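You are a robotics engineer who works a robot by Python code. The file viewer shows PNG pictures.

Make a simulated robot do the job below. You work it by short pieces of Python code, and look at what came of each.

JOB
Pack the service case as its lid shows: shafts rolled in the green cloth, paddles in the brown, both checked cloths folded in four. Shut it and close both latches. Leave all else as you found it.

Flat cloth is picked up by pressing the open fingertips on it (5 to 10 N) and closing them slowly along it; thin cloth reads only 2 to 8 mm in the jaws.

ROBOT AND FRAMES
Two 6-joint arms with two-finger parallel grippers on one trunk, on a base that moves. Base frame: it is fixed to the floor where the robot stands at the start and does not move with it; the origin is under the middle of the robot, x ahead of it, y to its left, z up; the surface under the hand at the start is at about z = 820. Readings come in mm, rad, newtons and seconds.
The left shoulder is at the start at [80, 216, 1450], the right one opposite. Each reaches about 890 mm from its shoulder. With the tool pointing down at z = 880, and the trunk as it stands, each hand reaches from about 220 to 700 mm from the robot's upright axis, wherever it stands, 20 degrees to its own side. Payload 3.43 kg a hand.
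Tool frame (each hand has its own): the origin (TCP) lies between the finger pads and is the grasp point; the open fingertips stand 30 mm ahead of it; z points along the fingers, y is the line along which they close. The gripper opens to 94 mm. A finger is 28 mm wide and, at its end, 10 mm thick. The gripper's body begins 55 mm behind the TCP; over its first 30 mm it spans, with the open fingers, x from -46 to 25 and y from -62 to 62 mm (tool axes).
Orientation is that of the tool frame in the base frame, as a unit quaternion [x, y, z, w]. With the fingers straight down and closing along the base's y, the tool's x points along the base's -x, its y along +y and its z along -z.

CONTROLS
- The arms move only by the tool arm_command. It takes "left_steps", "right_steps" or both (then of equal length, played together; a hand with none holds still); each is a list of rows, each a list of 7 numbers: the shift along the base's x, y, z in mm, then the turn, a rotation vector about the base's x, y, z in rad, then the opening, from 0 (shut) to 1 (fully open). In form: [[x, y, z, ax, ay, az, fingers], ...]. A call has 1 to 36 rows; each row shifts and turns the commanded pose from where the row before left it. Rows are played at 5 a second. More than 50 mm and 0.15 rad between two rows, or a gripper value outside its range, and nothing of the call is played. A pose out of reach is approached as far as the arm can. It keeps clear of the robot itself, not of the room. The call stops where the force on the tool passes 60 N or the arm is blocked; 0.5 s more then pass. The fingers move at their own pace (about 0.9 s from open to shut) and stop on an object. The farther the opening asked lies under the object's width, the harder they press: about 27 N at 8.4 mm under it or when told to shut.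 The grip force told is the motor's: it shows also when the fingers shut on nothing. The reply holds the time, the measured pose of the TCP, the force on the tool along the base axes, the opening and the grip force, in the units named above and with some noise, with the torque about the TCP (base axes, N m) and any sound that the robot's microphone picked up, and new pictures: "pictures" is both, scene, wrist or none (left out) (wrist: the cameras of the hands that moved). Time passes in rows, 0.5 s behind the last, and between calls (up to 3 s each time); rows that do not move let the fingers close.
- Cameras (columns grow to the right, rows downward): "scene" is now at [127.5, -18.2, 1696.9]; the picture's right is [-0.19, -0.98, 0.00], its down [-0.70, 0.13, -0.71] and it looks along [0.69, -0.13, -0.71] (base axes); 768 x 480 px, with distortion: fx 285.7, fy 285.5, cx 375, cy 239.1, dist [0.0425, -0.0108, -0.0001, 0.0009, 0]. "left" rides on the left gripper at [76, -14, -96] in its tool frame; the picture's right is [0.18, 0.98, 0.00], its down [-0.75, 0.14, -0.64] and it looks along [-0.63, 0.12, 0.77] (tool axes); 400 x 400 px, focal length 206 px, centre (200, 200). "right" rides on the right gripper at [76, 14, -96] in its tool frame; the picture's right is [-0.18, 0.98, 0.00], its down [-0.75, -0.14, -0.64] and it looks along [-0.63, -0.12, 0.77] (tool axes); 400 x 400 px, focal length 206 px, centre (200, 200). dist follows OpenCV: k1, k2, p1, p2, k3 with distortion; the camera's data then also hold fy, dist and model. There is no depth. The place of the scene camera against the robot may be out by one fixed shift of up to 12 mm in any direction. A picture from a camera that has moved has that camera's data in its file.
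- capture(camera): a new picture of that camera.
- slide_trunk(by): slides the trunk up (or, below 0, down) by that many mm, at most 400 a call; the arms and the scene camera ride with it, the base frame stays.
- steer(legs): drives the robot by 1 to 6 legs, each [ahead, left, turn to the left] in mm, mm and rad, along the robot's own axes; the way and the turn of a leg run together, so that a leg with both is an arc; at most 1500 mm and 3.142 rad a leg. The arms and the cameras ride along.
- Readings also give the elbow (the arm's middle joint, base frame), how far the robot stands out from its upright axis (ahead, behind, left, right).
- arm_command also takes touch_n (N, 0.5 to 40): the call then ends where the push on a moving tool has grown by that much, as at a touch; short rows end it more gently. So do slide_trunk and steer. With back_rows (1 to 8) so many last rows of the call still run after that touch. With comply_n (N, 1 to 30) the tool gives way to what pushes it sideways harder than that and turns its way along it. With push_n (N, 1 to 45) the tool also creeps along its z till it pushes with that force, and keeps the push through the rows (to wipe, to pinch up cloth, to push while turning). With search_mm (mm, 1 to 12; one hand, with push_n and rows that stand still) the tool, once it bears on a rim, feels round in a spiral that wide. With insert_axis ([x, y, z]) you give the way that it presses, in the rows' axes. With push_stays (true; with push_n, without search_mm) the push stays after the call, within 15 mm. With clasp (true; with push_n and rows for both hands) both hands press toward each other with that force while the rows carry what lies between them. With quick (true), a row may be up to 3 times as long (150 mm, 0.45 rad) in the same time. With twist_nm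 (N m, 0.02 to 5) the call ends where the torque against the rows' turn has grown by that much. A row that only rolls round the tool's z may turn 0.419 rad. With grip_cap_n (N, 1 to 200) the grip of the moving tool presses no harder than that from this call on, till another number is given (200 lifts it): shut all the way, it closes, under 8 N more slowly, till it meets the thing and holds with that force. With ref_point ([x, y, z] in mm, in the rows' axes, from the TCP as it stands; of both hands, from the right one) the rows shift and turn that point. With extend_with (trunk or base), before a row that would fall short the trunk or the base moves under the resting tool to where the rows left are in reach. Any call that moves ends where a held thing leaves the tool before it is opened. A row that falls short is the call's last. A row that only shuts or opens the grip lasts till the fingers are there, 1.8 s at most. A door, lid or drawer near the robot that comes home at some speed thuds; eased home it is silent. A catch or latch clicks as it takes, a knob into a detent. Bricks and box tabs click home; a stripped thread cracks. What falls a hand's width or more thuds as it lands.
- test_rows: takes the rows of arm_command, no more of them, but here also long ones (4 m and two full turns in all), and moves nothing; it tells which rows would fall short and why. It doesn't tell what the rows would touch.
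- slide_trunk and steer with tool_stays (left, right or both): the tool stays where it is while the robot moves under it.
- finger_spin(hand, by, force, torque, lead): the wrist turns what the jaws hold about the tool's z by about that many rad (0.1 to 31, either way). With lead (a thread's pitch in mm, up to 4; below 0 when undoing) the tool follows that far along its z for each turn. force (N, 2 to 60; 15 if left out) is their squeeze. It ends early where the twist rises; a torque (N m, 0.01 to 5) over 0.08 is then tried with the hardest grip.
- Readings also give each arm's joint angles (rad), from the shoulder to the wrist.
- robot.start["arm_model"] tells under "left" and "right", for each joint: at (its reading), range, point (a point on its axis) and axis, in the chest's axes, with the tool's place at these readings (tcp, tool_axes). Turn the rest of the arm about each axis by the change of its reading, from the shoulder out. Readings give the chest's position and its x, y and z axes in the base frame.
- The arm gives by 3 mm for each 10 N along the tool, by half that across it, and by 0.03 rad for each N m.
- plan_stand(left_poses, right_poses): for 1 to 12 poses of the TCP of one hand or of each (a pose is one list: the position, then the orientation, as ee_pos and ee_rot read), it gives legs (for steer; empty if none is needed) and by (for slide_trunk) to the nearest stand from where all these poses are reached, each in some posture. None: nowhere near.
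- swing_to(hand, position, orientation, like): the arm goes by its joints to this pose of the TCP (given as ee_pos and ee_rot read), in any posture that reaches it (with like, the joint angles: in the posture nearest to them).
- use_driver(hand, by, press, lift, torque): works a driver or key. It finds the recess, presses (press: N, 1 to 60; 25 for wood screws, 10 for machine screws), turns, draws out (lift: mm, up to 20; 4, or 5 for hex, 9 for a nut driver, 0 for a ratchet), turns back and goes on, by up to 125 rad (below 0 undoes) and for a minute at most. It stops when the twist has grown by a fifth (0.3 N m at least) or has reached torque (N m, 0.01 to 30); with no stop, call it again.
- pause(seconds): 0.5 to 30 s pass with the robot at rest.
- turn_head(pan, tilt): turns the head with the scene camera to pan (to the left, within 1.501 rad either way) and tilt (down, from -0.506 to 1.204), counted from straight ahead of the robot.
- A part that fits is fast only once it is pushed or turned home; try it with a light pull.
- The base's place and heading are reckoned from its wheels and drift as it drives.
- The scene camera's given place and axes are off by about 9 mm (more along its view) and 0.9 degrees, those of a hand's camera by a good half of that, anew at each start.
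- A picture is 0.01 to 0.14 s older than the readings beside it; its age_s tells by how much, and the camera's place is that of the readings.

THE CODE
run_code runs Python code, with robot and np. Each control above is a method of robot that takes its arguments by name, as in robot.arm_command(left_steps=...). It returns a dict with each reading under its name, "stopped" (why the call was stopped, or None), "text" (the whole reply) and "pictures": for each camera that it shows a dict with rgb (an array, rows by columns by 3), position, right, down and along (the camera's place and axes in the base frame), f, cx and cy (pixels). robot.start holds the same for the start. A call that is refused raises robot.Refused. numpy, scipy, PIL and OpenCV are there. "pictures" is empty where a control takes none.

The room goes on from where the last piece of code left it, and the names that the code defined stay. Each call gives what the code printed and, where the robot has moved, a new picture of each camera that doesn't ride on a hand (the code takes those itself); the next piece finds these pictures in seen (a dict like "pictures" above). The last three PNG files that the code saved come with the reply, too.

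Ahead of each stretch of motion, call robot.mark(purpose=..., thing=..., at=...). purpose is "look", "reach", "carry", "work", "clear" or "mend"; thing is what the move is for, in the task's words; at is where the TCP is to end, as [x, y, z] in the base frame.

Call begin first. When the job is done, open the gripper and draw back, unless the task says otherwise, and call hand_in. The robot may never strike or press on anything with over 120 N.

Request:
begin()

```text
The code runs in /workdir/runs/start0.
t: 0.0
left_ee_pos: [595.3, 294.6, 1015.2]
left_ee_rot: [0.0, 1.0, -0.001, 0.001]
left_force: [0.0, 0.0, 0.0]
left_torque: [0.0, 0.0, 0.0]
left_width: 94.1
left_gripper_force: 0.1
left_joint angles: [0.152, 0.508, 0.0, 1.398, 0.002, -1.904, -0.152]
left_elbow: [286.0, 247.0, 1151.0]
right_ee_pos: [600.5, -111.3, 1057.0]
right_ee_rot: [0.0, 1.0, 0.0, 0.0]
right_force: [0.0, 0.0, 0.0]
right_torque: [0.0, 0.0, 0.0]
right_width: 94.1
right_gripper_force: 0.1
right_joint angles: [-0.197, 0.569, 0.0, 1.431, 0.0, -1.998, 0.199]
right_elbow: [302.0, -171.0, 1164.0]
trunk travel left (down, up): [-781.0, 59.0]
robot x, y, heading: [1.8, -0.2, -0.002]
stands out: [650.0, 330.0, 360.0, 300.0]
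chest position: [0.4, 0.1, 1449.5]
chest axes: [[1.0, 0.0, -0.0003], [0.0, 1.0, 0.0], [0.0003, 0.0, 1.0]]
head pan, tilt: [-0.187, 0.787]
at 0 s; pictures: scene
```

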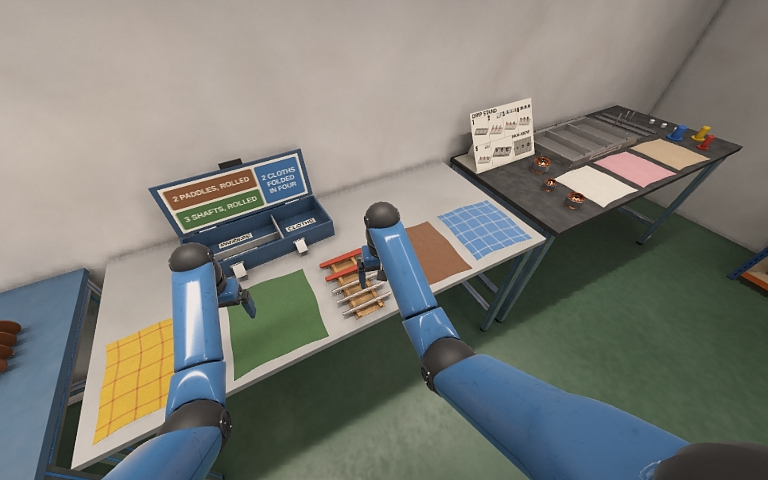

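```python
from PIL import Image
import cv2, json
print(robot.start.keys())
print(robot.start['arm_model'])
def save(p,name,scale=1,crop=None):
    im=p['rgb'] if isinstance(p,dict) else p
    if crop: im=im[crop[1]:crop[3],crop[0]:crop[2]]
    im=Image.fromarray(np.asarray(im).astype(np.uint8))
    if scale!=1: im=im.resize((int(im.width*scale),int(im.height*scale)),Image.LANCZOS)
    im.save(name)
r=robot.capture(camera='scene'); print(r.keys()); S0=r['pictures']['scene']
print({k:v for k,v in S0.items() if k!='rgb'})
L0=robot.capture(camera='left')['pictures']['left']
R0=robot.capture(camera='right')['pictures']['right']
print({k:v for k,v in L0.items() if k!='rgb'})
save(S0,'s.png',3,(60,120,560,480))
save(L0,'l.png',2);save(R0,'r.png',2)
```

```text
dict_keys(['stopped', 'text', 't', 'left_ee_pos', 'left_ee_rot', 'left_force', 'left_torque', 'left_width', 'left_gripper_force', 'left_joint angles', 'left_elbow', 'right_ee_pos', 'right_ee_rot', 'right_force', 'right_torque', 'right_width', 'right_gripper_force', 'right_joint angles', 'right_elbow', 'trunk travel left (down, up)', 'robot x, y, heading', 'stands out', 'chest position', 'chest axes', 'head pan, tilt', 'pictures', 'arm_model'])
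{'left': {'at': [0.15254, 0.50841, 0.0, 1.39766, 0.00105, -1.90485, -0.15167], 'range': [[-1.8675, 1.8675], [-1.15192, 2.16421], [0.0, 0.0], [0.03491, 2.56563], [-2.86234, 2.86234], [-2.00713, 2.00713], [-3.00197, 3.00197]], 'point': [[79.5, 215.6, 102.1], [79.6, 215.6, 0.2], [131.9, 223.6, -94.7], [286.0, 247.3, -298.3], [392.9, 263.7, -299.8], [594.4, 294.7, -228.7], [594.5, 294.6, -298.7]], 'axis': [[-0.0003, 0.0, 1.0], [0.1519, -0.9884, 0.0], [0.0, 0.0, 0.0], [0.1519, -0.9884, 0.0], [-0.9333, -0.1434, -0.3293], [0.1515, -0.9885, 0.0011], [-0.0015, 0.0008, 1.0]], 'slides': [False, False, False, False, False, False, False], 'tcp': [594.7, 294.5, -433.7], 'tool_axes': [[-1.0, -0.0004, -0.0015], [-0.0004, 1.0, -0.0008], [0.0015, -0.0008, -1.0]]}, 'right': {'at': [-0.19775, 0.56845, 0.0, 1.43082, 0.00017, -1.9991, 0.19844], 'range': [[-1.8675, 1.8675], [-1.15192, 2.16421], [0.0, 0.0], [0.03491, 2.56563], [-2.86234, 2.86234], [-2.00713, 2.00713], [-3.00197, 3.00197]], 'point': [[79.5, -215.7, 102.1], [79.6, -215.7, 0.2], [137.0, -204.2, -91.4], [301.5, -171.2, -285.2], [407.2, -150.0, -276.7], [599.8, -111.5, -186.9], [599.8, -111.4, -256.9]], 'axis': [[0.0003, 0.0, -1.0], [0.1965, -0.9805, 0.0], [0.0, 0.0, 0.0], [0.1965, -0.9805, 0.0], [0.8918, 0.1787, 0.4157], [0.1965, -0.9805, -0.0002], [0.0003, 0.0002, -1.0]], 'slides': [False, False, False, False, False, False, False], 'tcp': [599.9, -111.4, -391.9], 'tool_axes': [[-1.0, 0.0007, -0.0003], [0.0007, 1.0, 0.0002], [0.0003, 0.0002, -1.0]]}}
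dict_keys(['stopped', 'text', 'taken', 'pictures'])
{'position': array([ 127.5,  -18.2, 1696.9]), 'right': array([-1.851e-01, -9.827e-01,  1.000e-04]), 'down': array([-0.6964,  0.1311, -0.7056]), 'along': array([ 0.6934, -0.1306, -0.7086]), 'f': 285.7, 'cx': 375.0, 'cy': 239.1, 'fy': 285.5, 'dist': array([ 0.0425, -0.0108, -0.0001,  0.0009,  0.    ]), 'model': 'radial', 'age_s': 0.028}
{'position': array([ 518.7,  280. , 1111.7]), 'right': array([-1.853e-01,  9.827e-01,  7.000e-04]), 'down': array([0.7527, 0.1414, 0.643 ]), 'along': array([ 0.6317,  0.1196, -0.7659]), 'f': 205.5, 'cx': 200.0, 'cy': 200.0, 'age_s': 0.04}
at 0 s; pictures: s.png, l.png, r.png
```

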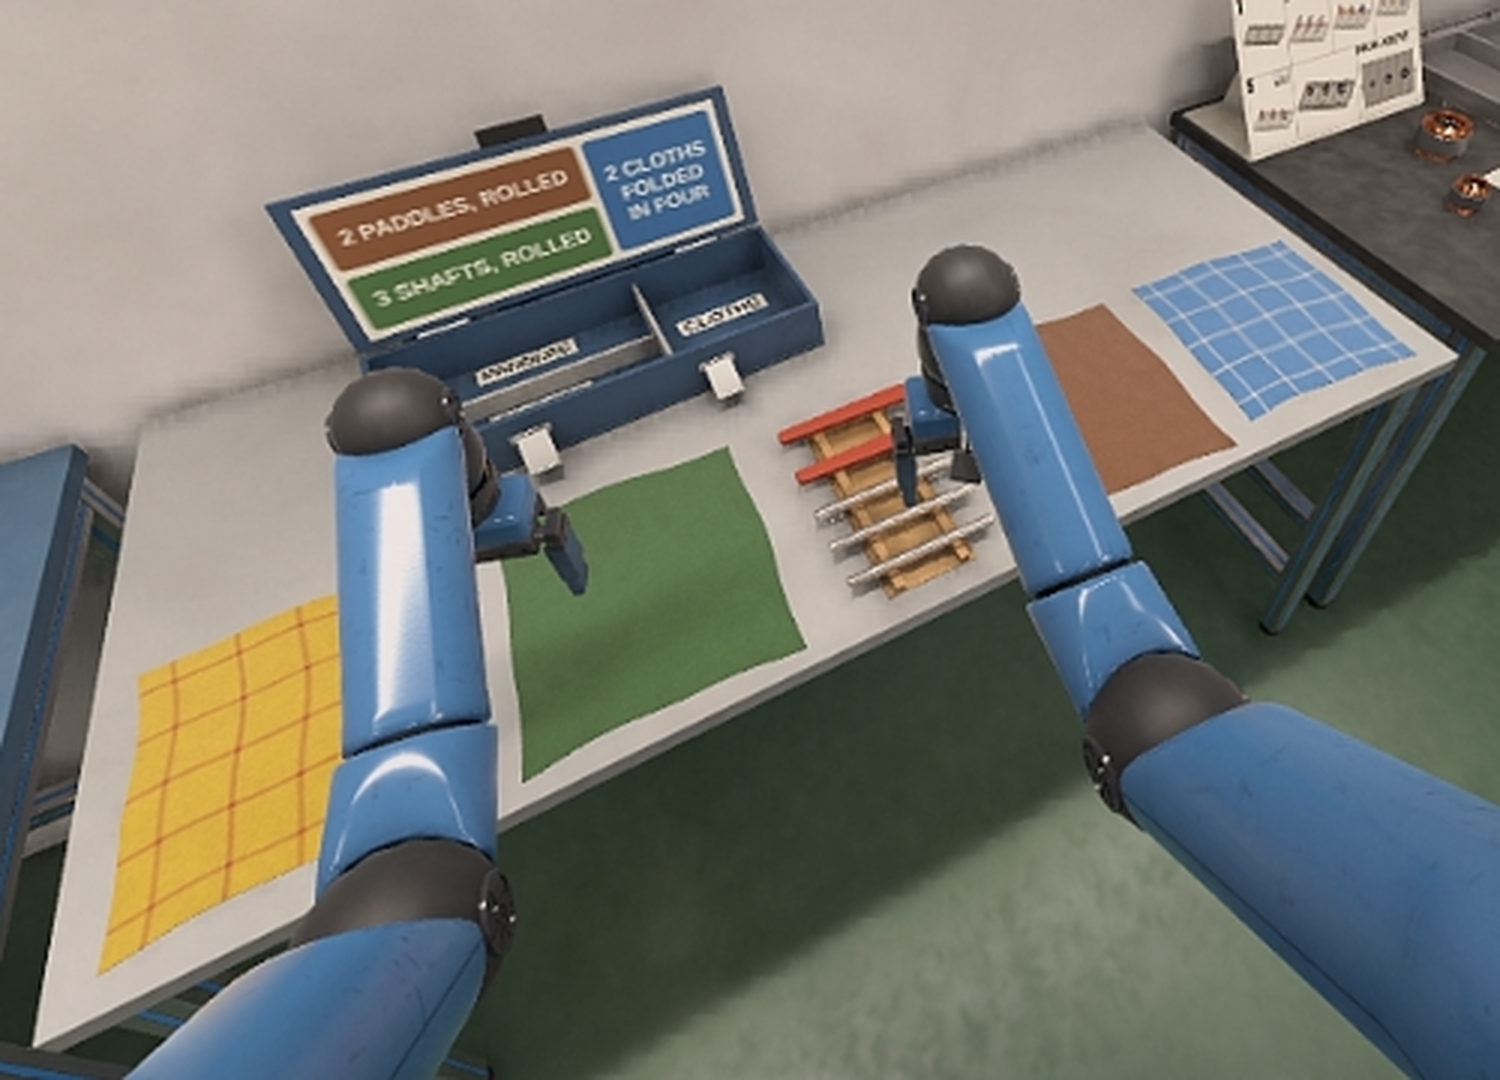

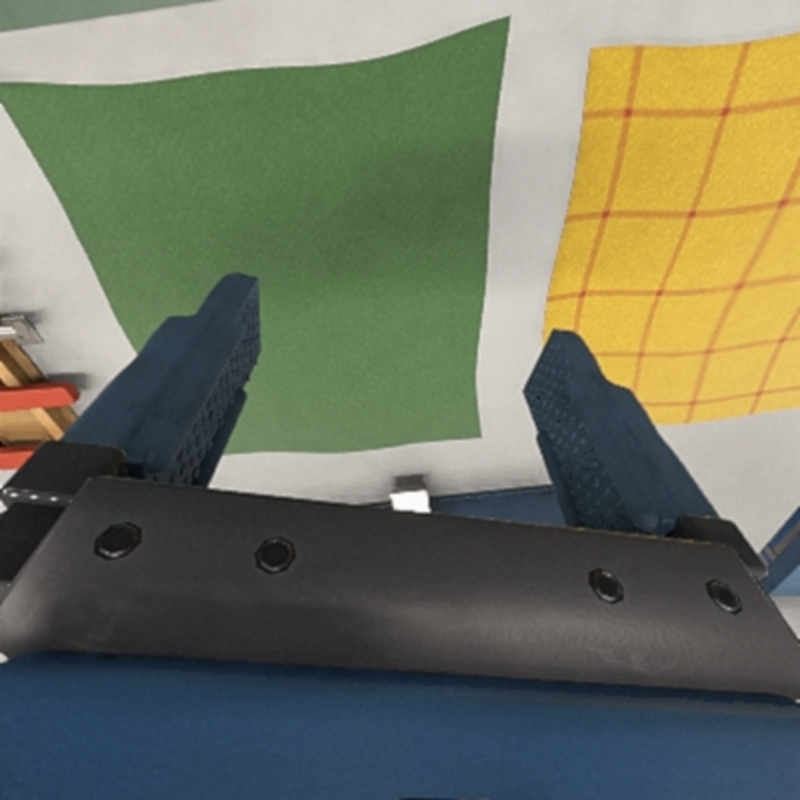

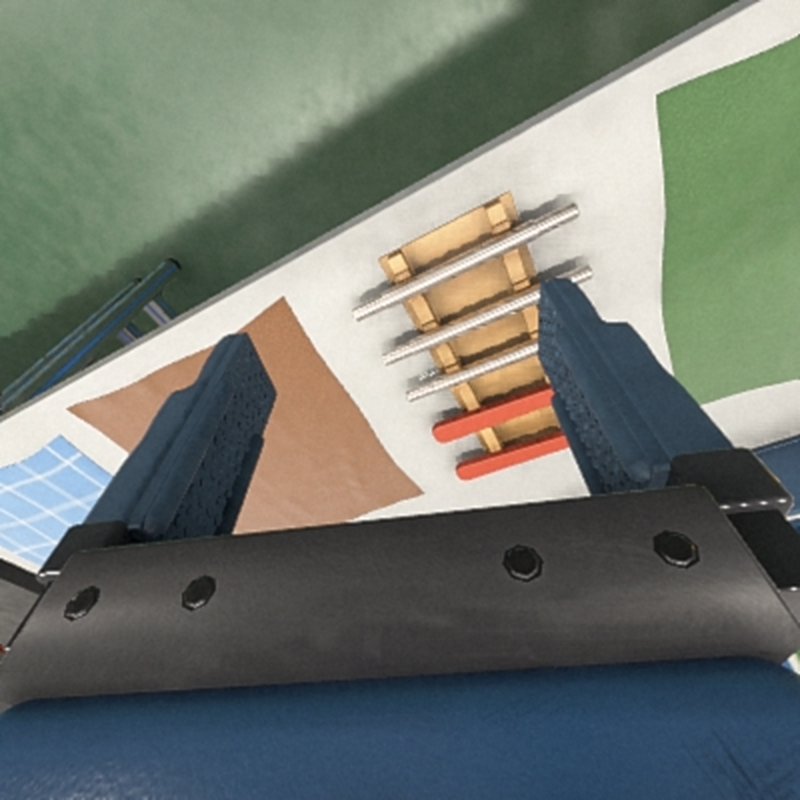

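```python
from scipy.spatial.transform import Rotation as Rot
from PIL import ImageDraw
def Kd(p):
    K=np.array([[p['f'],0,p['cx']],[0,p.get('fy',p['f']),p['cy']],[0,0,1.]])
    d=np.array(p.get('dist',np.zeros(5)),float)
    return K,d
def Rcam(p): return np.array([p['right'],p['down'],p['along']],float)
def proj(p,X):
    X=np.atleast_2d(np.array(X,float)); c=(X-p['position'])@Rcam(p).T
    K,d=Kd(p); x=c[:,0]/c[:,2]; y=c[:,1]/c[:,2]; r2=x*x+y*y
    r2c=np.minimum(r2,3.2)
    k=1+d[0]*r2c+d[1]*r2c**2+d[4]*r2c**3
    xd=x*k+2*d[2]*x*y+d[3]*(r2+2*x*x); yd=y*k+d[2]*(r2+2*y*y)+2*d[3]*x*y
    uv=np.stack([K[0,0]*xd+K[0,2],K[1,1]*yd+K[1,2]],1); uv[c[:,2]<=1]=-1e4
    return uv
def ray(p,u,v):
    K,d=Kd(p); n=cv2.undistortPoints(np.array([[[u,v]]],float),K,d)[0,0]
    r=Rcam(p).T@np.array([n[0],n[1],1.]); return r/np.linalg.norm(r)
def onz(p,u,v,z=820):
    r=ray(p,u,v); return p['position']+r*(z-p['position'][2])/r[2]
def tri(obs):
    A=np.zeros((3,3));b=np.zeros(3)
    for p,u,v in obs:
        r=ray(p,u,v);M=np.eye(3)-np.outer(r,r);A+=M;b+=M@p['position']
    X=np.linalg.solve(A,b)
    return X,[float(np.linalg.norm(np.cross(X-p['position'],ray(p,u,v)))) for p,u,v in obs]
def ortho(p,name,xr,yr,z=820,s=1.0,grid=100,ret=False):
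    xs=np.arange(xr[1],xr[0],-1/s); ys=np.arange(yr[1],yr[0],-1/s)
    XX,YY=np.meshgrid(xs,ys,indexing='ij')
    uv=proj(p,np.stack([XX.ravel(),YY.ravel(),np.full(XX.size,z)],1)).reshape(XX.shape+(2,)).astype(np.float32)
    im=cv2.remap(np.asarray(p['rgb']).astype(np.uint8),uv[...,0],uv[...,1],cv2.INTER_CUBIC)
    if ret: return im
    I=Image.fromarray(im);D=ImageDraw.Draw(I,'RGBA')
    if grid:
        for x in range(int(np.ceil(xr[0]/grid))*grid,int(xr[1])+1,grid):
            D.line([(0,(xr[1]-x)*s),(I.width,(xr[1]-x)*s)],fill=(255,0,255,70));D.text((2,(xr[1]-x)*s),str(x),fill=(255,0,0,255))
        for y in range(int(np.ceil(yr[0]/grid))*grid,int(yr[1])+1,grid):
            D.line([((yr[1]-y)*s,0),((yr[1]-y)*s,I.height)],fill=(255,0,255,70));D.text(((yr[1]-y)*s+2,2),str(y),fill=(255,0,0,255))
    I.save(name)
ortho(S0,'o.png',(200,1400),(-1100,900),820,0.8)
ortho(L0,'ol.png',(300,1000),(-100,800),820,1.2)
ortho(R0,'or.png',(400,1100),(-700,200),820,1.2)
```

```text
at 0 s; pictures: o.png, ol.png, or.png
```

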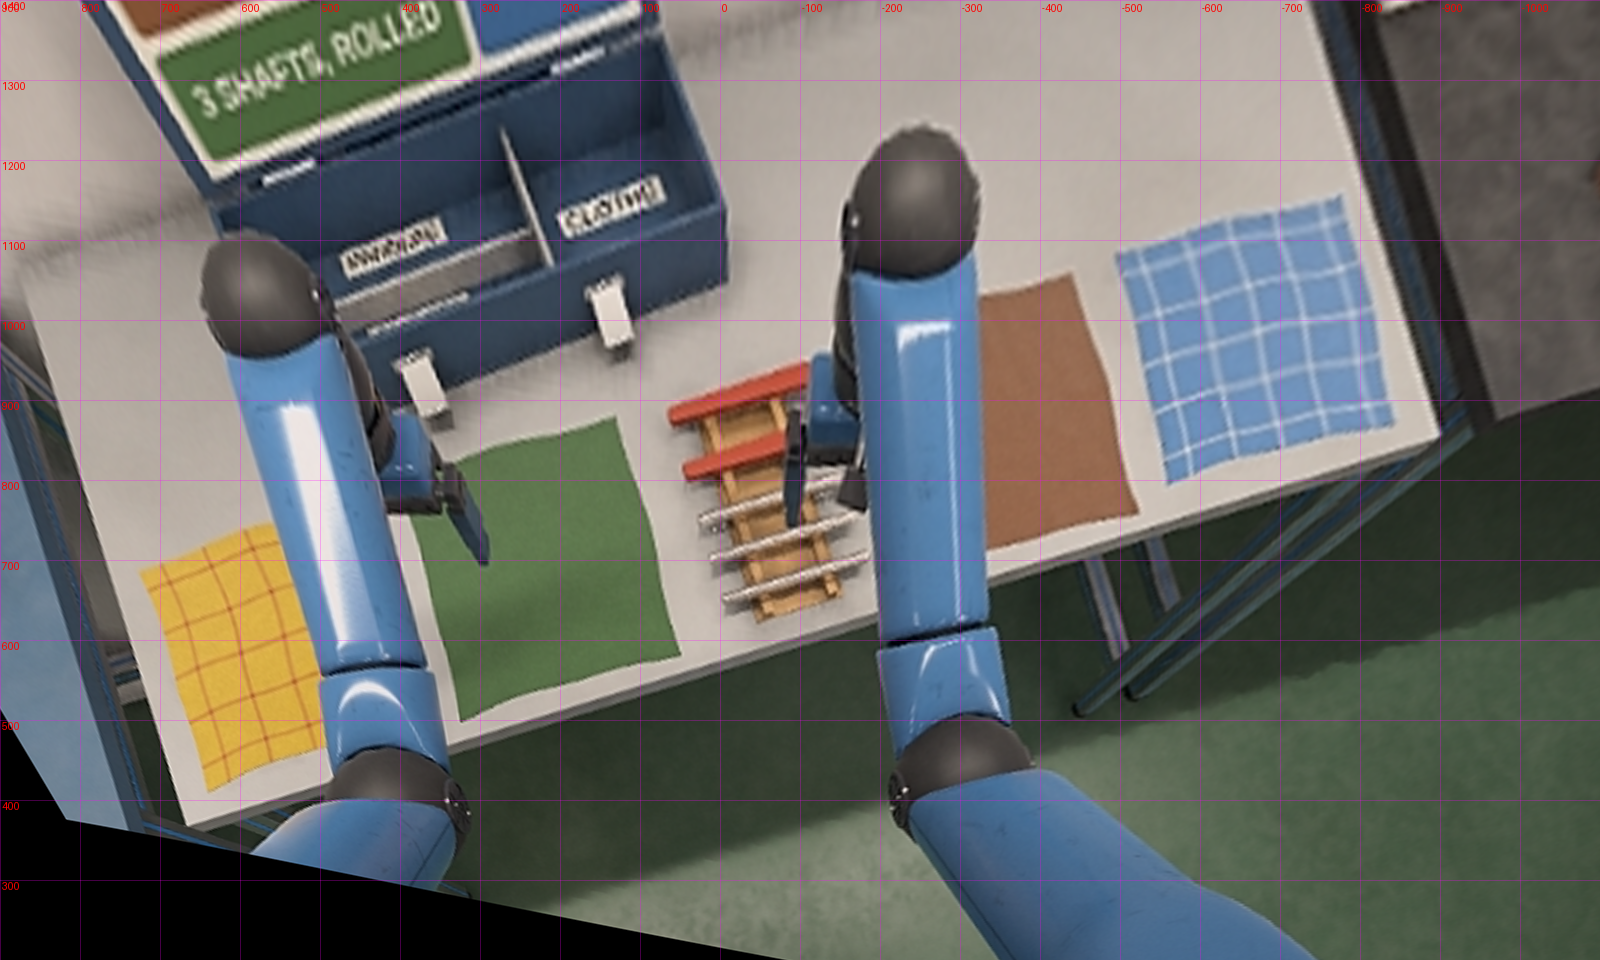

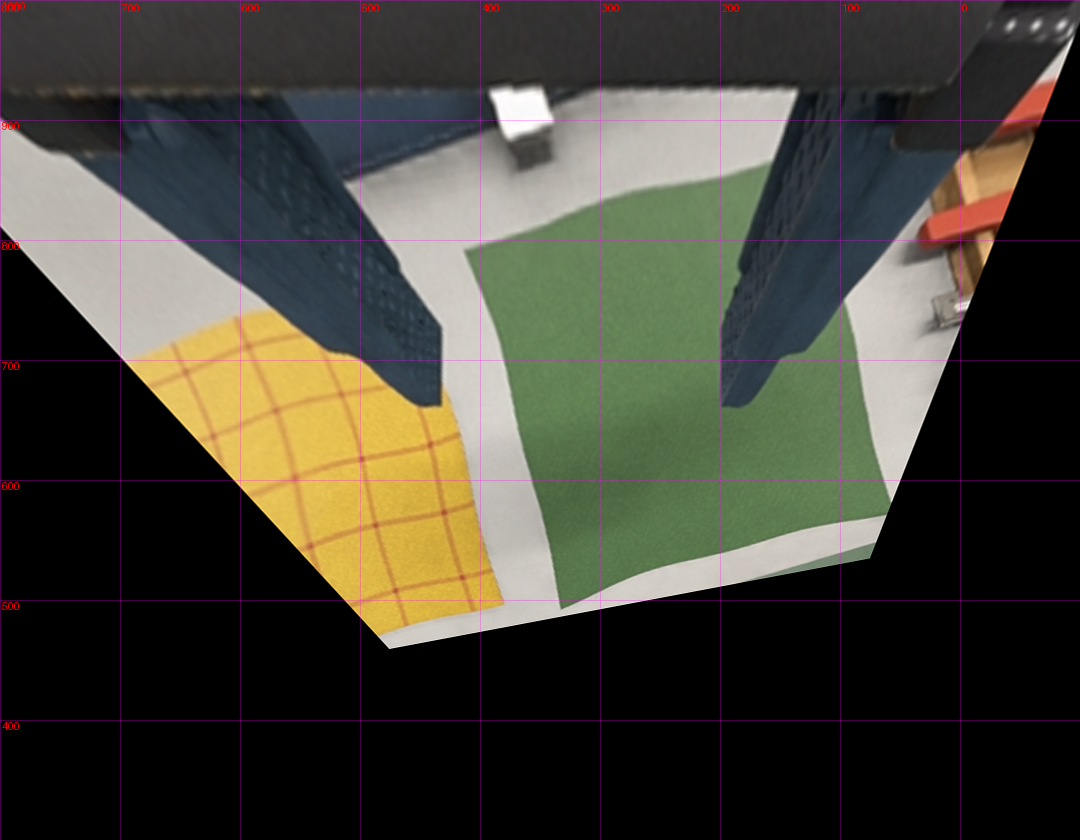

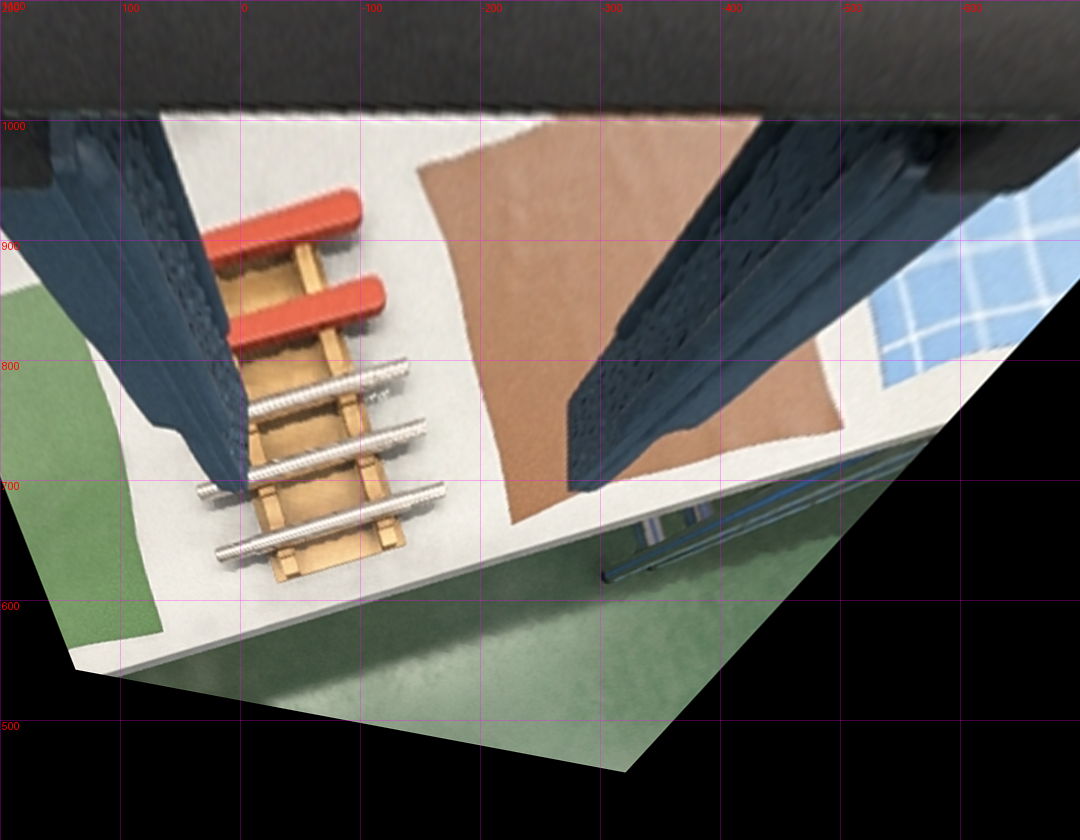

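```python
TH=0.302
def setT(th):
    global TH,RT
    TH=th; RT=Rot.from_euler('z',th).as_matrix()
setT(TH)
def B(p): return RT@np.array(p,float)     # table->base
def T(p): return RT.T@np.array(p,float)   # base->table
def orthoT(p,name,ur,vr,z=820,s=1.0,grid=50,ret=False):
    q=dict(p); 
    for k in ['position','right','down','along']: q[k]=RT.T@np.array(p[k])
    return ortho(q,name,ur,vr,z,s,grid,ret)
RD=np.array([[-1,0,0],[0,1,0],[0,0,-1.]])
def ori(yaw=0,pitch=0,roll=0):
    # table frame: yaw about z first, then pitch about v (positive: fingertips swing ahead +u), roll about u (positive: fingertips swing left)
    return RT@Rot.from_euler('x',roll).as_matrix()@Rot.from_euler('y',-pitch).as_matrix()@Rot.from_euler('z',yaw).as_matrix()@RD
def quat(R): return Rot.from_matrix(R).as_quat().tolist()
orthoT(S0,'o.png',(450,1450),(-1200,650),820,0.9,100)
for pos,pit in [((1040,50,860),0),((1130,50,860),0),((1130,50,860),0.4),((1200,0,1100),0.8)]:
    r=robot.plan_stand(left_poses=[list(B(pos))+quat(ori(0,pit))])
    print(pos,pit,r)
save(S0,'s.png',5,(130,130,350,300))
save(S0,'s2.png',4,(400,180,700,380))
```

```text
(1040, 50, 860) 0 {'stopped': None, 'text': 'legs: [[375.0, 75.0, 0.0]]\nby: -200.0', 'legs': [[375.0, 75.0, 0.0]], 'by': -200.0, 'pictures': {}}
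(1130, 50, 860) 0 {'stopped': None, 'text': 'legs: [[375.0, 75.0, 0.0], [0.0, 0.0, -0.524]]\nby: -200.0', 'legs': [[375.0, 75.0, 0.0], [0.0, 0.0, -0.524]], 'by': -200.0, 'pictures': {}}
(1130, 50, 860) 0.4 {'stopped': None, 'text': 'legs: [[375.0, 75.0, 0.0]]\nby: -300.0', 'legs': [[375.0, 75.0, 0.0]], 'by': -300.0, 'pictures': {}}
(1200, 0, 1100) 0.8 {'stopped': None, 'text': 'legs: [[450.0, -75.0, 0.0]]\nby: 0.0', 'legs': [[450.0, -75.0, 0.0]], 'by': 0.0, 'pictures': {}}
at 0 s; pictures: scene, o.png, s.png, s2.png
```

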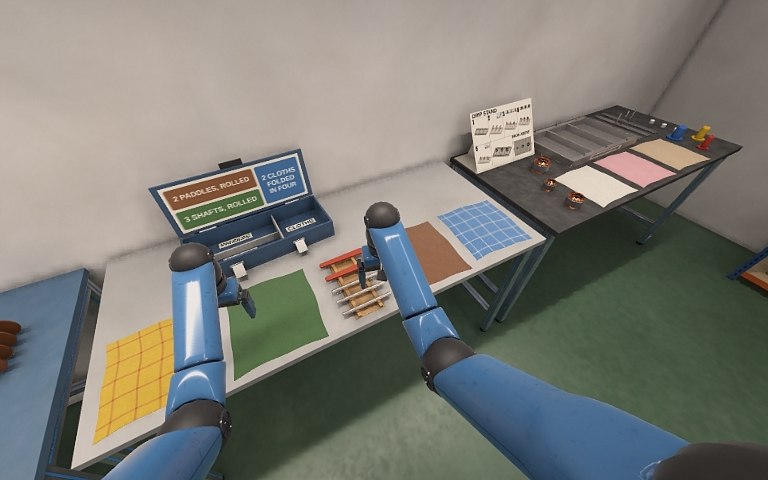

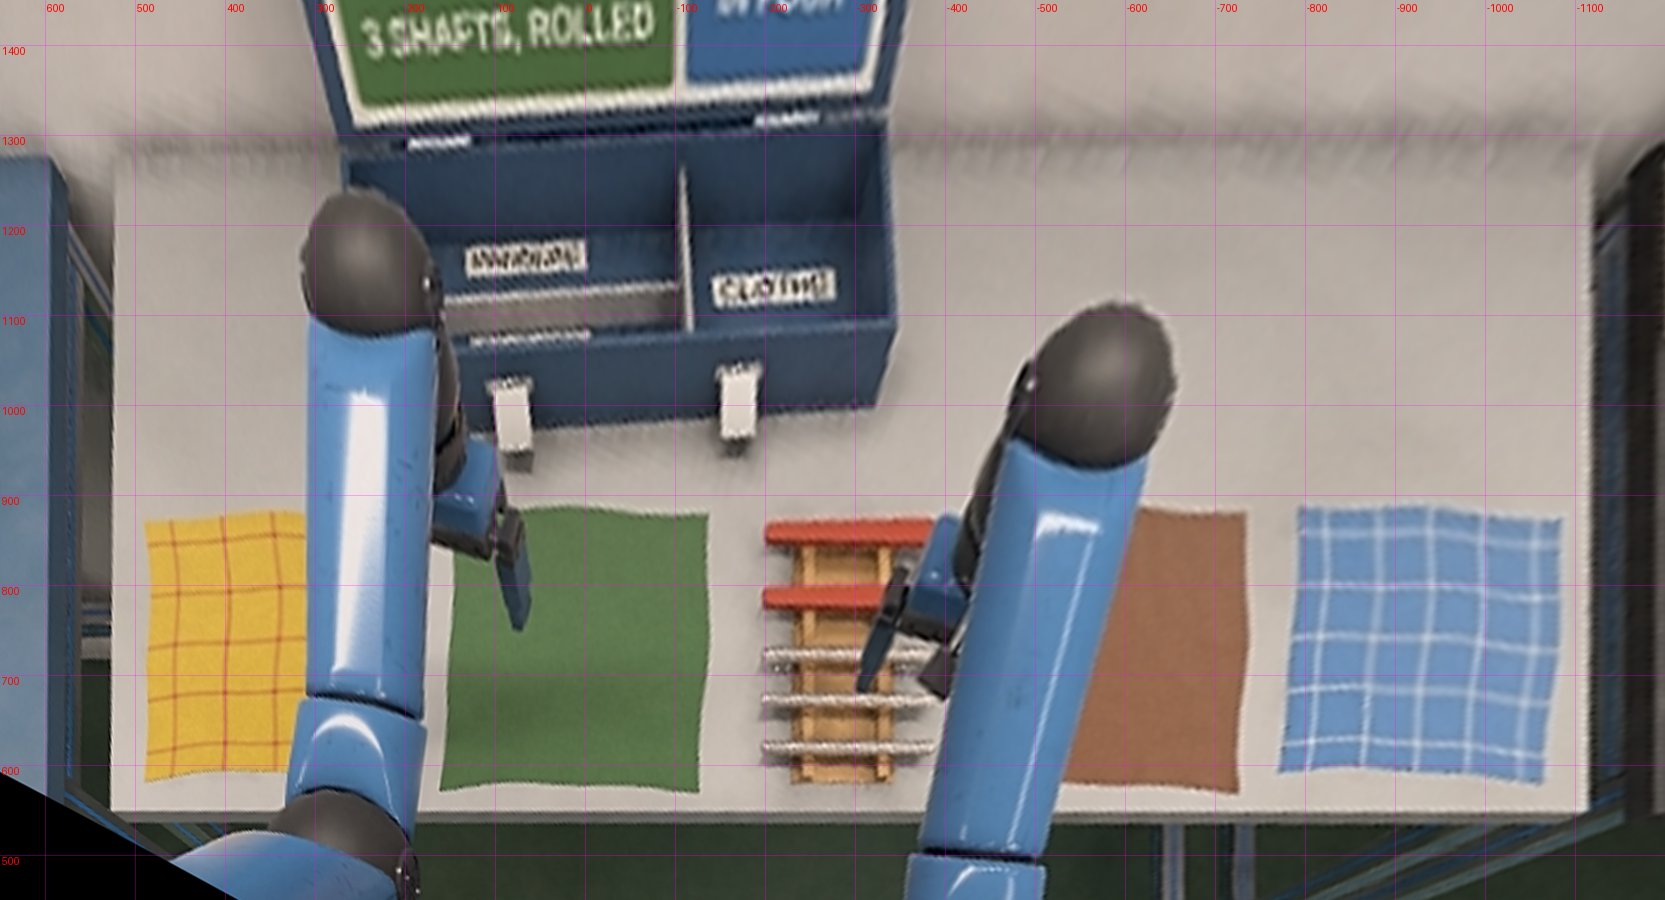

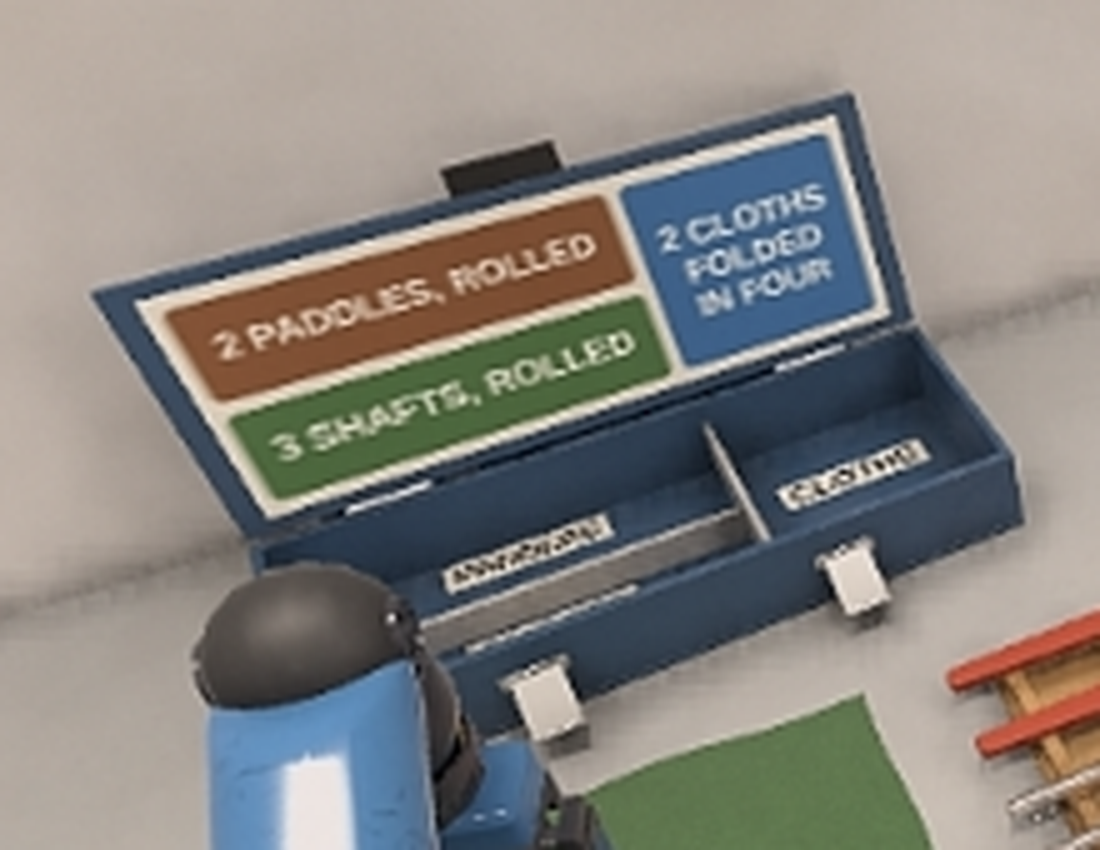

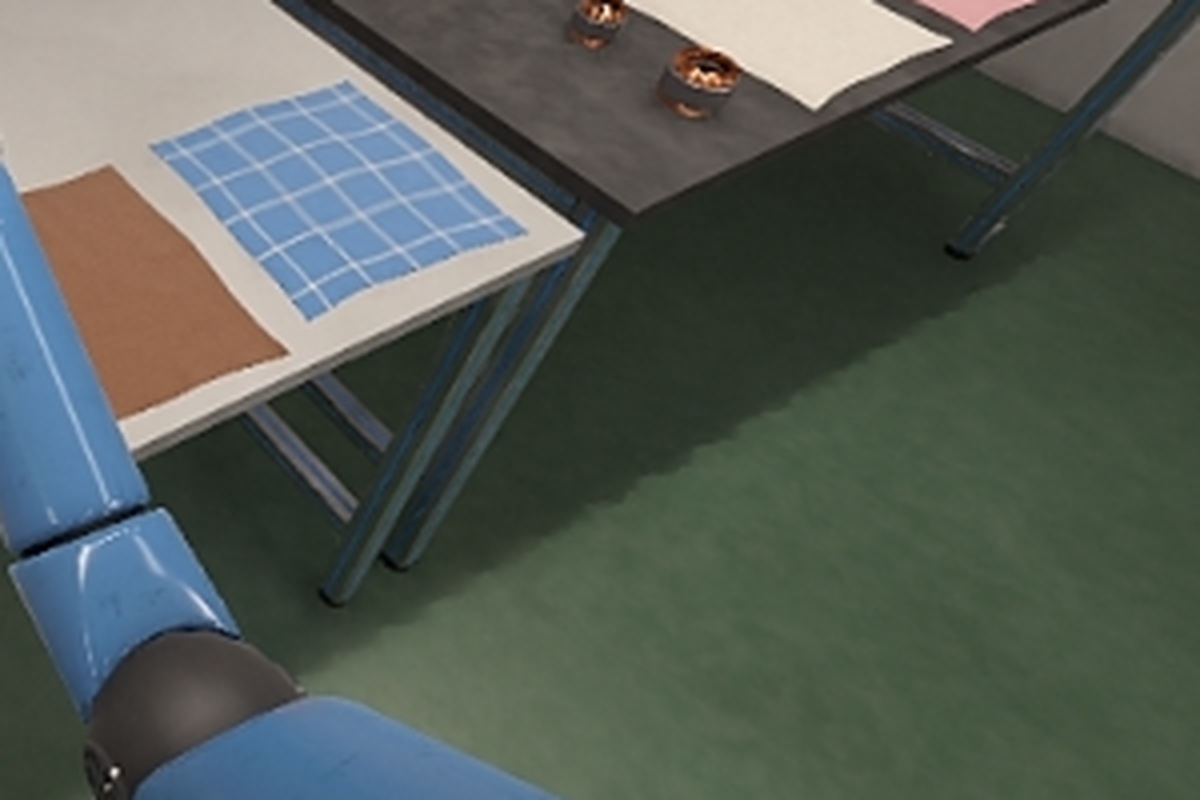

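```python
AM=robot.start['arm_model']
from scipy.optimize import least_squares
def fk(h,q):
    m=AM[h]; R=np.eye(3); t=np.zeros(3); pts=[]
    for i in range(7):
        a=np.array(m['axis'][i]); p=np.array(m['point'][i])
        pts.append(R@p+t)
        if np.linalg.norm(a)<.5: continue
        Ri=Rot.from_rotvec(a/np.linalg.norm(a)*(q[i]-m['at'][i])).as_matrix()
        t=t+R@(p-Ri@p); R=R@Ri
    return R@np.array(m['tcp'])+t, R@np.array(m['tool_axes']).T, pts
IDX=[0,1,3,4,5,6]
def ik(h,p,R,q0):
    rg=np.array(AM[h]['range'])[IDX]
    def full(x):
        q=np.zeros(7);q[IDX]=x;return q
    def f(x):
        pp,RR,_=fk(h,full(x)); return np.r_[pp-p,200*Rot.from_matrix(RR@R.T).as_rotvec()]
    s=least_squares(f,np.clip(np.array(q0)[IDX],rg[:,0]+1e-3,rg[:,1]-1e-3),bounds=(rg[:,0],rg[:,1]))
    return full(s.x),np.linalg.norm(s.fun)
ST=dict(robot.start)
def upd(r):
    global ST
    for k,v in r.items():
        if k not in('pictures',): ST[k]=v
    return r
def pos(h): return T(ST[h+'_ee_pos'])
def rot(h): return Rot.from_quat(ST[h+'_ee_rot']).as_matrix()
def show(r=None,hs=('left','right')):
    if r is not None:
        upd(r)
        if r.get('stopped'): print('STOPPED:',r['stopped'])
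        for l in r['text'].split('\n'):
            if not l.startswith(('left_','right_','t:','trunk travel','robot x','stands out','chest','head pan','pictures','at ')): print('  >',l)
    for h in hs:
        R=RT.T@rot(h)
        print(h,'uvz',pos(h).round(1),'z',R[:,2].round(2),'y',R[:,1].round(2),'F',T(ST[h+'_force']).round(1),'w',ST[h+'_width'],'g',ST[h+'_gripper_force'],'q',np.round(ST[h+'_joint angles'],2))
    b=ST['robot x, y, heading']; print('base',T([b[0],b[1],0])[:2].round(0),round(b[2]-TH,3),'chest z',ST['chest position'][2],'t',ST['t'])
def goto(u,v,hd=0,**kw):
    b=ST['robot x, y, heading']; d=B([u,v,0])[:2]-np.array(b[:2])
    dth=TH+hd-b[2]
    c,s=np.cos(b[2]),np.sin(b[2]); loc=np.array([c*d[0]+s*d[1],-s*d[0]+c*d[1]])
    if abs(dth)>1e-3:
        M=np.array([[np.sin(dth),-(1-np.cos(dth))],[1-np.cos(dth),np.sin(dth)]])/dth
        loc=np.linalg.solve(M,loc)
    return upd(robot.steer(legs=[[float(loc[0]),float(loc[1]),float(dth)]],**kw))
robot.mark(purpose='reach',thing='shafts on the rack',at=B([620,-270,1000]).tolist())
r=goto(230,-40); show(r); print(r['text'])
S1=r['pictures']['scene']
r=robot.turn_head(pan=0,tilt=0.95); upd(r); S2=r['pictures']['scene']
save(S2,'s.png',2)
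L1=robot.capture(camera='left')['pictures']['left'];R1=robot.capture(camera='right')['pictures']['right']
save(L1,'l.png',2);save(R1,'r.png',2)
```

```text
left uvz [ 830.3  252.2 1014. ] z [-0. -0. -1.] y [ 0.  1. -0.] F [ 0.5 -2.5  0. ] w 94.1 g 0.1 q [ 0.15  0.51  0.    1.4   0.   -1.9  -0.15]
right uvz [ 833.4 -153.6 1056. ] z [-0.  0. -1.] y [0. 1. 0.] F [ 1.1 -0.8 -0.2] w 94.1 g 0.0 q [-0.2   0.57  0.    1.43  0.   -2.    0.2 ]
base [231. -37.] -0.004 chest z 1449.4 t 2.8
t: 2.8
left_ee_pos: [717.7, 487.7, 1014.0]
left_ee_rot: [-0.148, 0.989, -0.001, -0.001]
left_force: [1.2, -2.2, 0.0]
left_torque: [0.31, 0.2, 0.17]
left_width: 94.1
left_gripper_force: 0.1
left_joint angles: [0.152, 0.51, 0.0, 1.396, 0.002, -1.904, -0.152]
left_elbow: [435.0, 352.0, 1151.0]
right_ee_pos: [841.4, 101.2, 1056.0]
right_ee_rot: [-0.148, 0.989, 0.0, -0.001]
right_force: [1.3, -0.4, -0.2]
right_torque: [0.15, 0.26, 0.04]
right_width: 94.1
right_gripper_force: 0.0
right_joint angles: [-0.197, 0.569, 0.0, 1.429, 0.0, -1.998, 0.199]
right_elbow: [572.0, -44.0, 1164.0]
trunk travel left (down, up): [-781.0, 59.0]
robot x, y, heading: [231.5, 33.3, 0.298]
stands out: [650.0, 410.0, 360.0, 340.0]
chest position: [235.4, 32.4, 1449.4]
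chest axes: [[0.9563, 0.2925, -0.0019], [-0.2925, 0.9563, -0.0003], [0.0017, 0.0008, 1.0]]
head pan, tilt: [-0.187, 0.787]
at 4 s; pictures: scene, s.png, l.png, r.png
```

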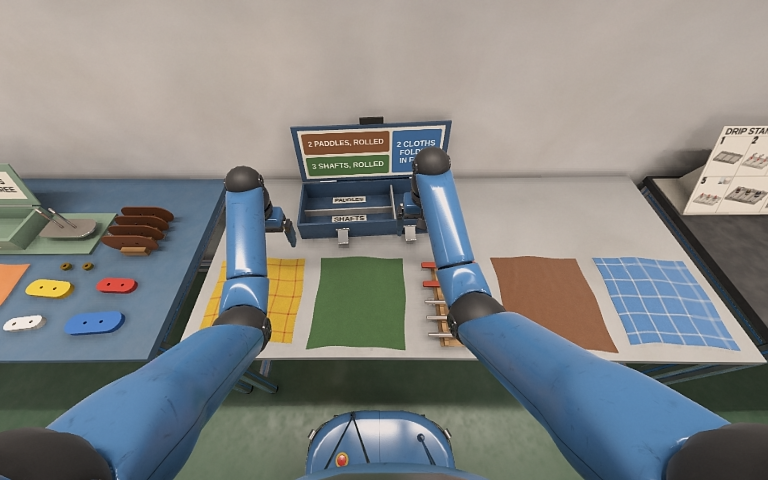

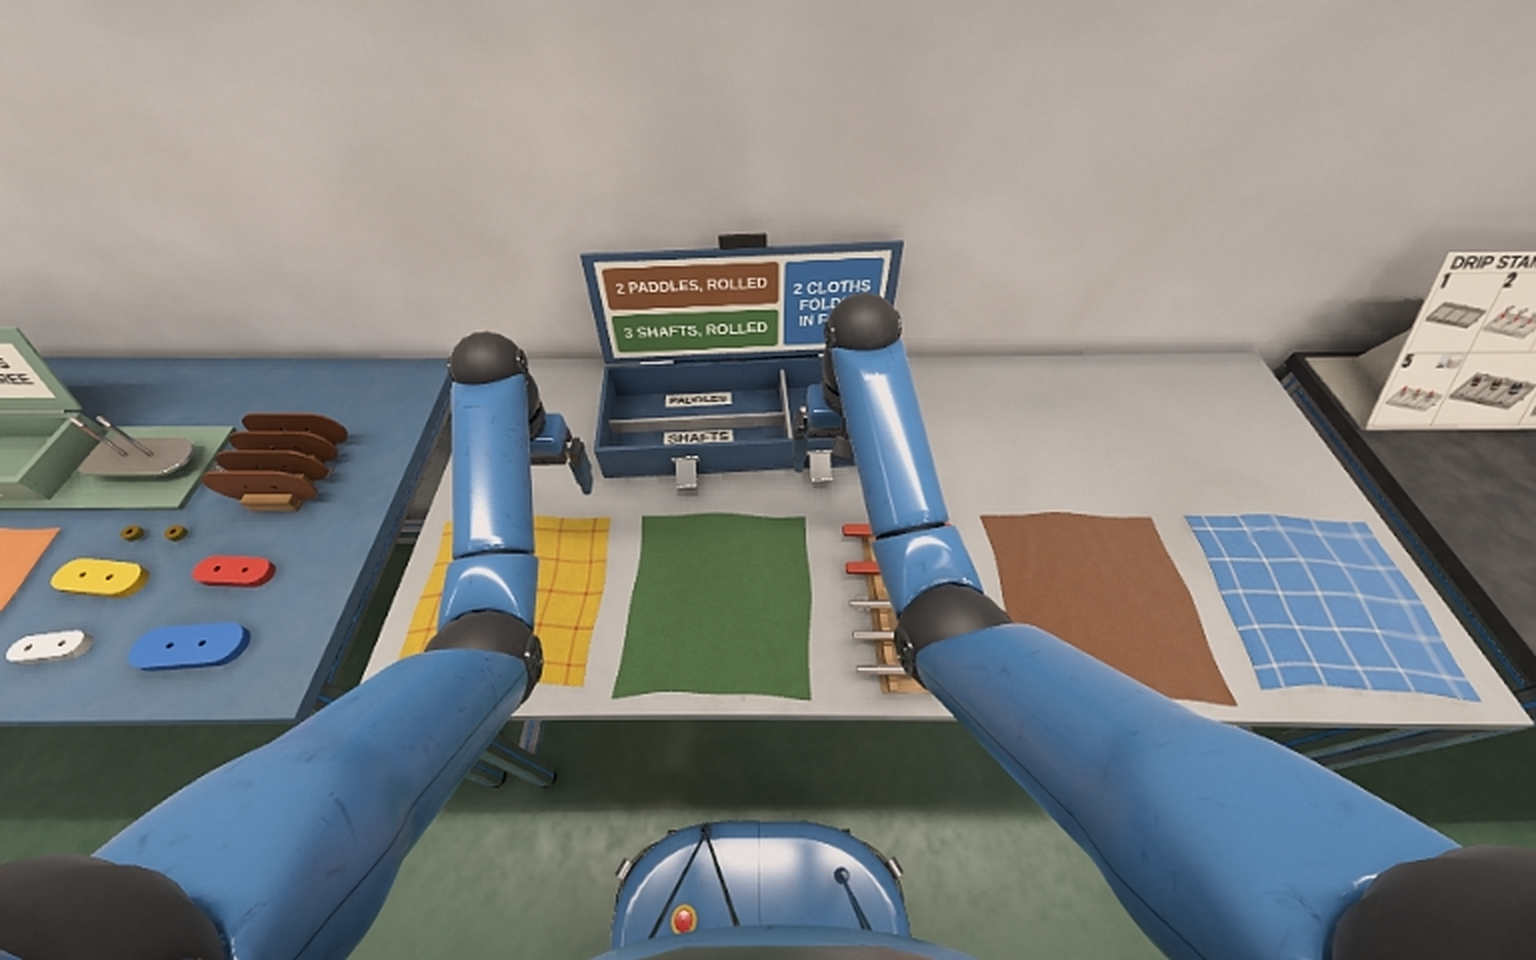

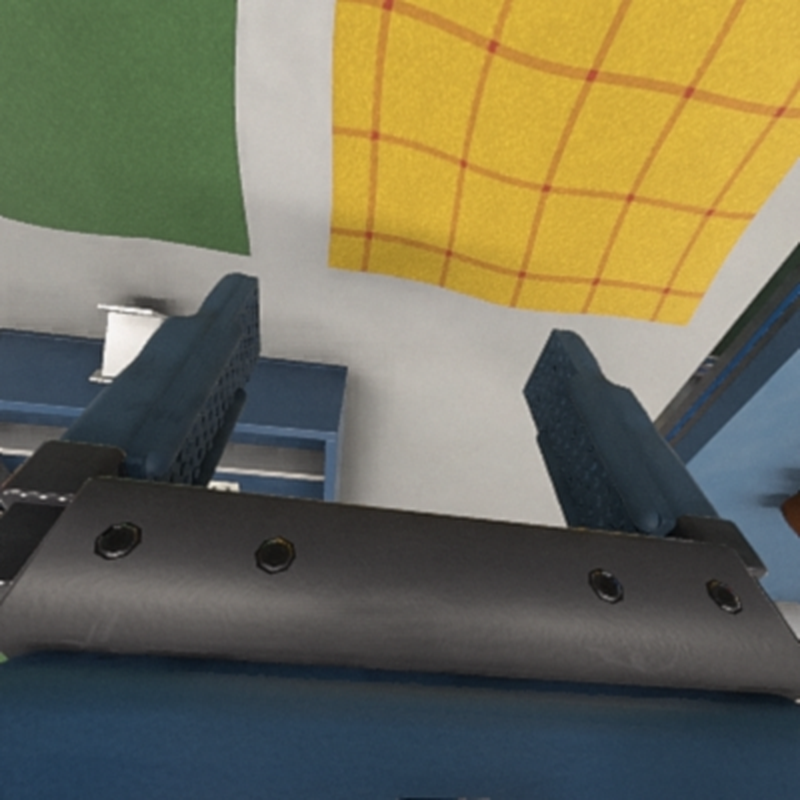

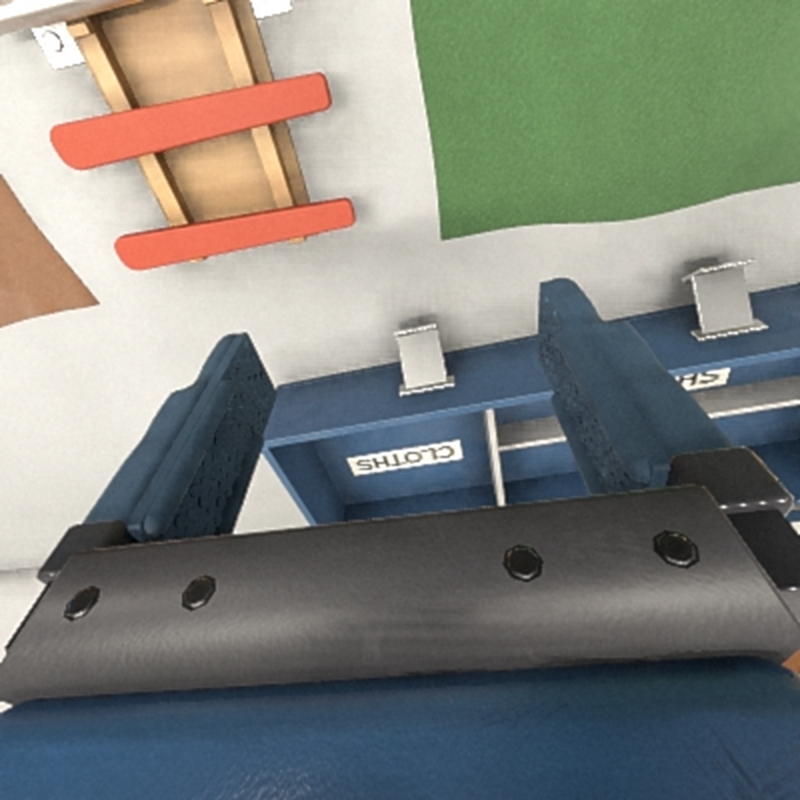

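```python
def zoom(p,name,crop,s=6,step=10):
    im=np.asarray(p['rgb']).astype(np.uint8)[crop[1]:crop[3],crop[0]:crop[2]]
    I=Image.fromarray(im).resize((im.shape[1]*s,im.shape[0]*s),Image.BICUBIC);D=ImageDraw.Draw(I,'RGBA')
    for x in range(-(-crop[0]//step)*step,crop[2],step):
        X=(x-crop[0]+.5)*s; D.line([(X,0),(X,8)],fill=(255,0,255,255)); D.text((X+2,8),str(x),fill=(255,0,255,255))
    for y in range(-(-crop[1]//step)*step,crop[3],step):
        Y=(y-crop[1]+.5)*s; D.line([(0,Y),(8,Y)],fill=(255,0,255,255)); D.text((10,Y-5),str(y),fill=(255,0,255,255))
    I.save(name)
zoom(R0,'a.png',(160,80,320,250),6)
zoom(R1,'b.png',(0,0,200,160),6)
zoom(S2,'c.png',(280,105,470,360),5)
```

```text
at 4 s; pictures: a.png, b.png, c.png
```

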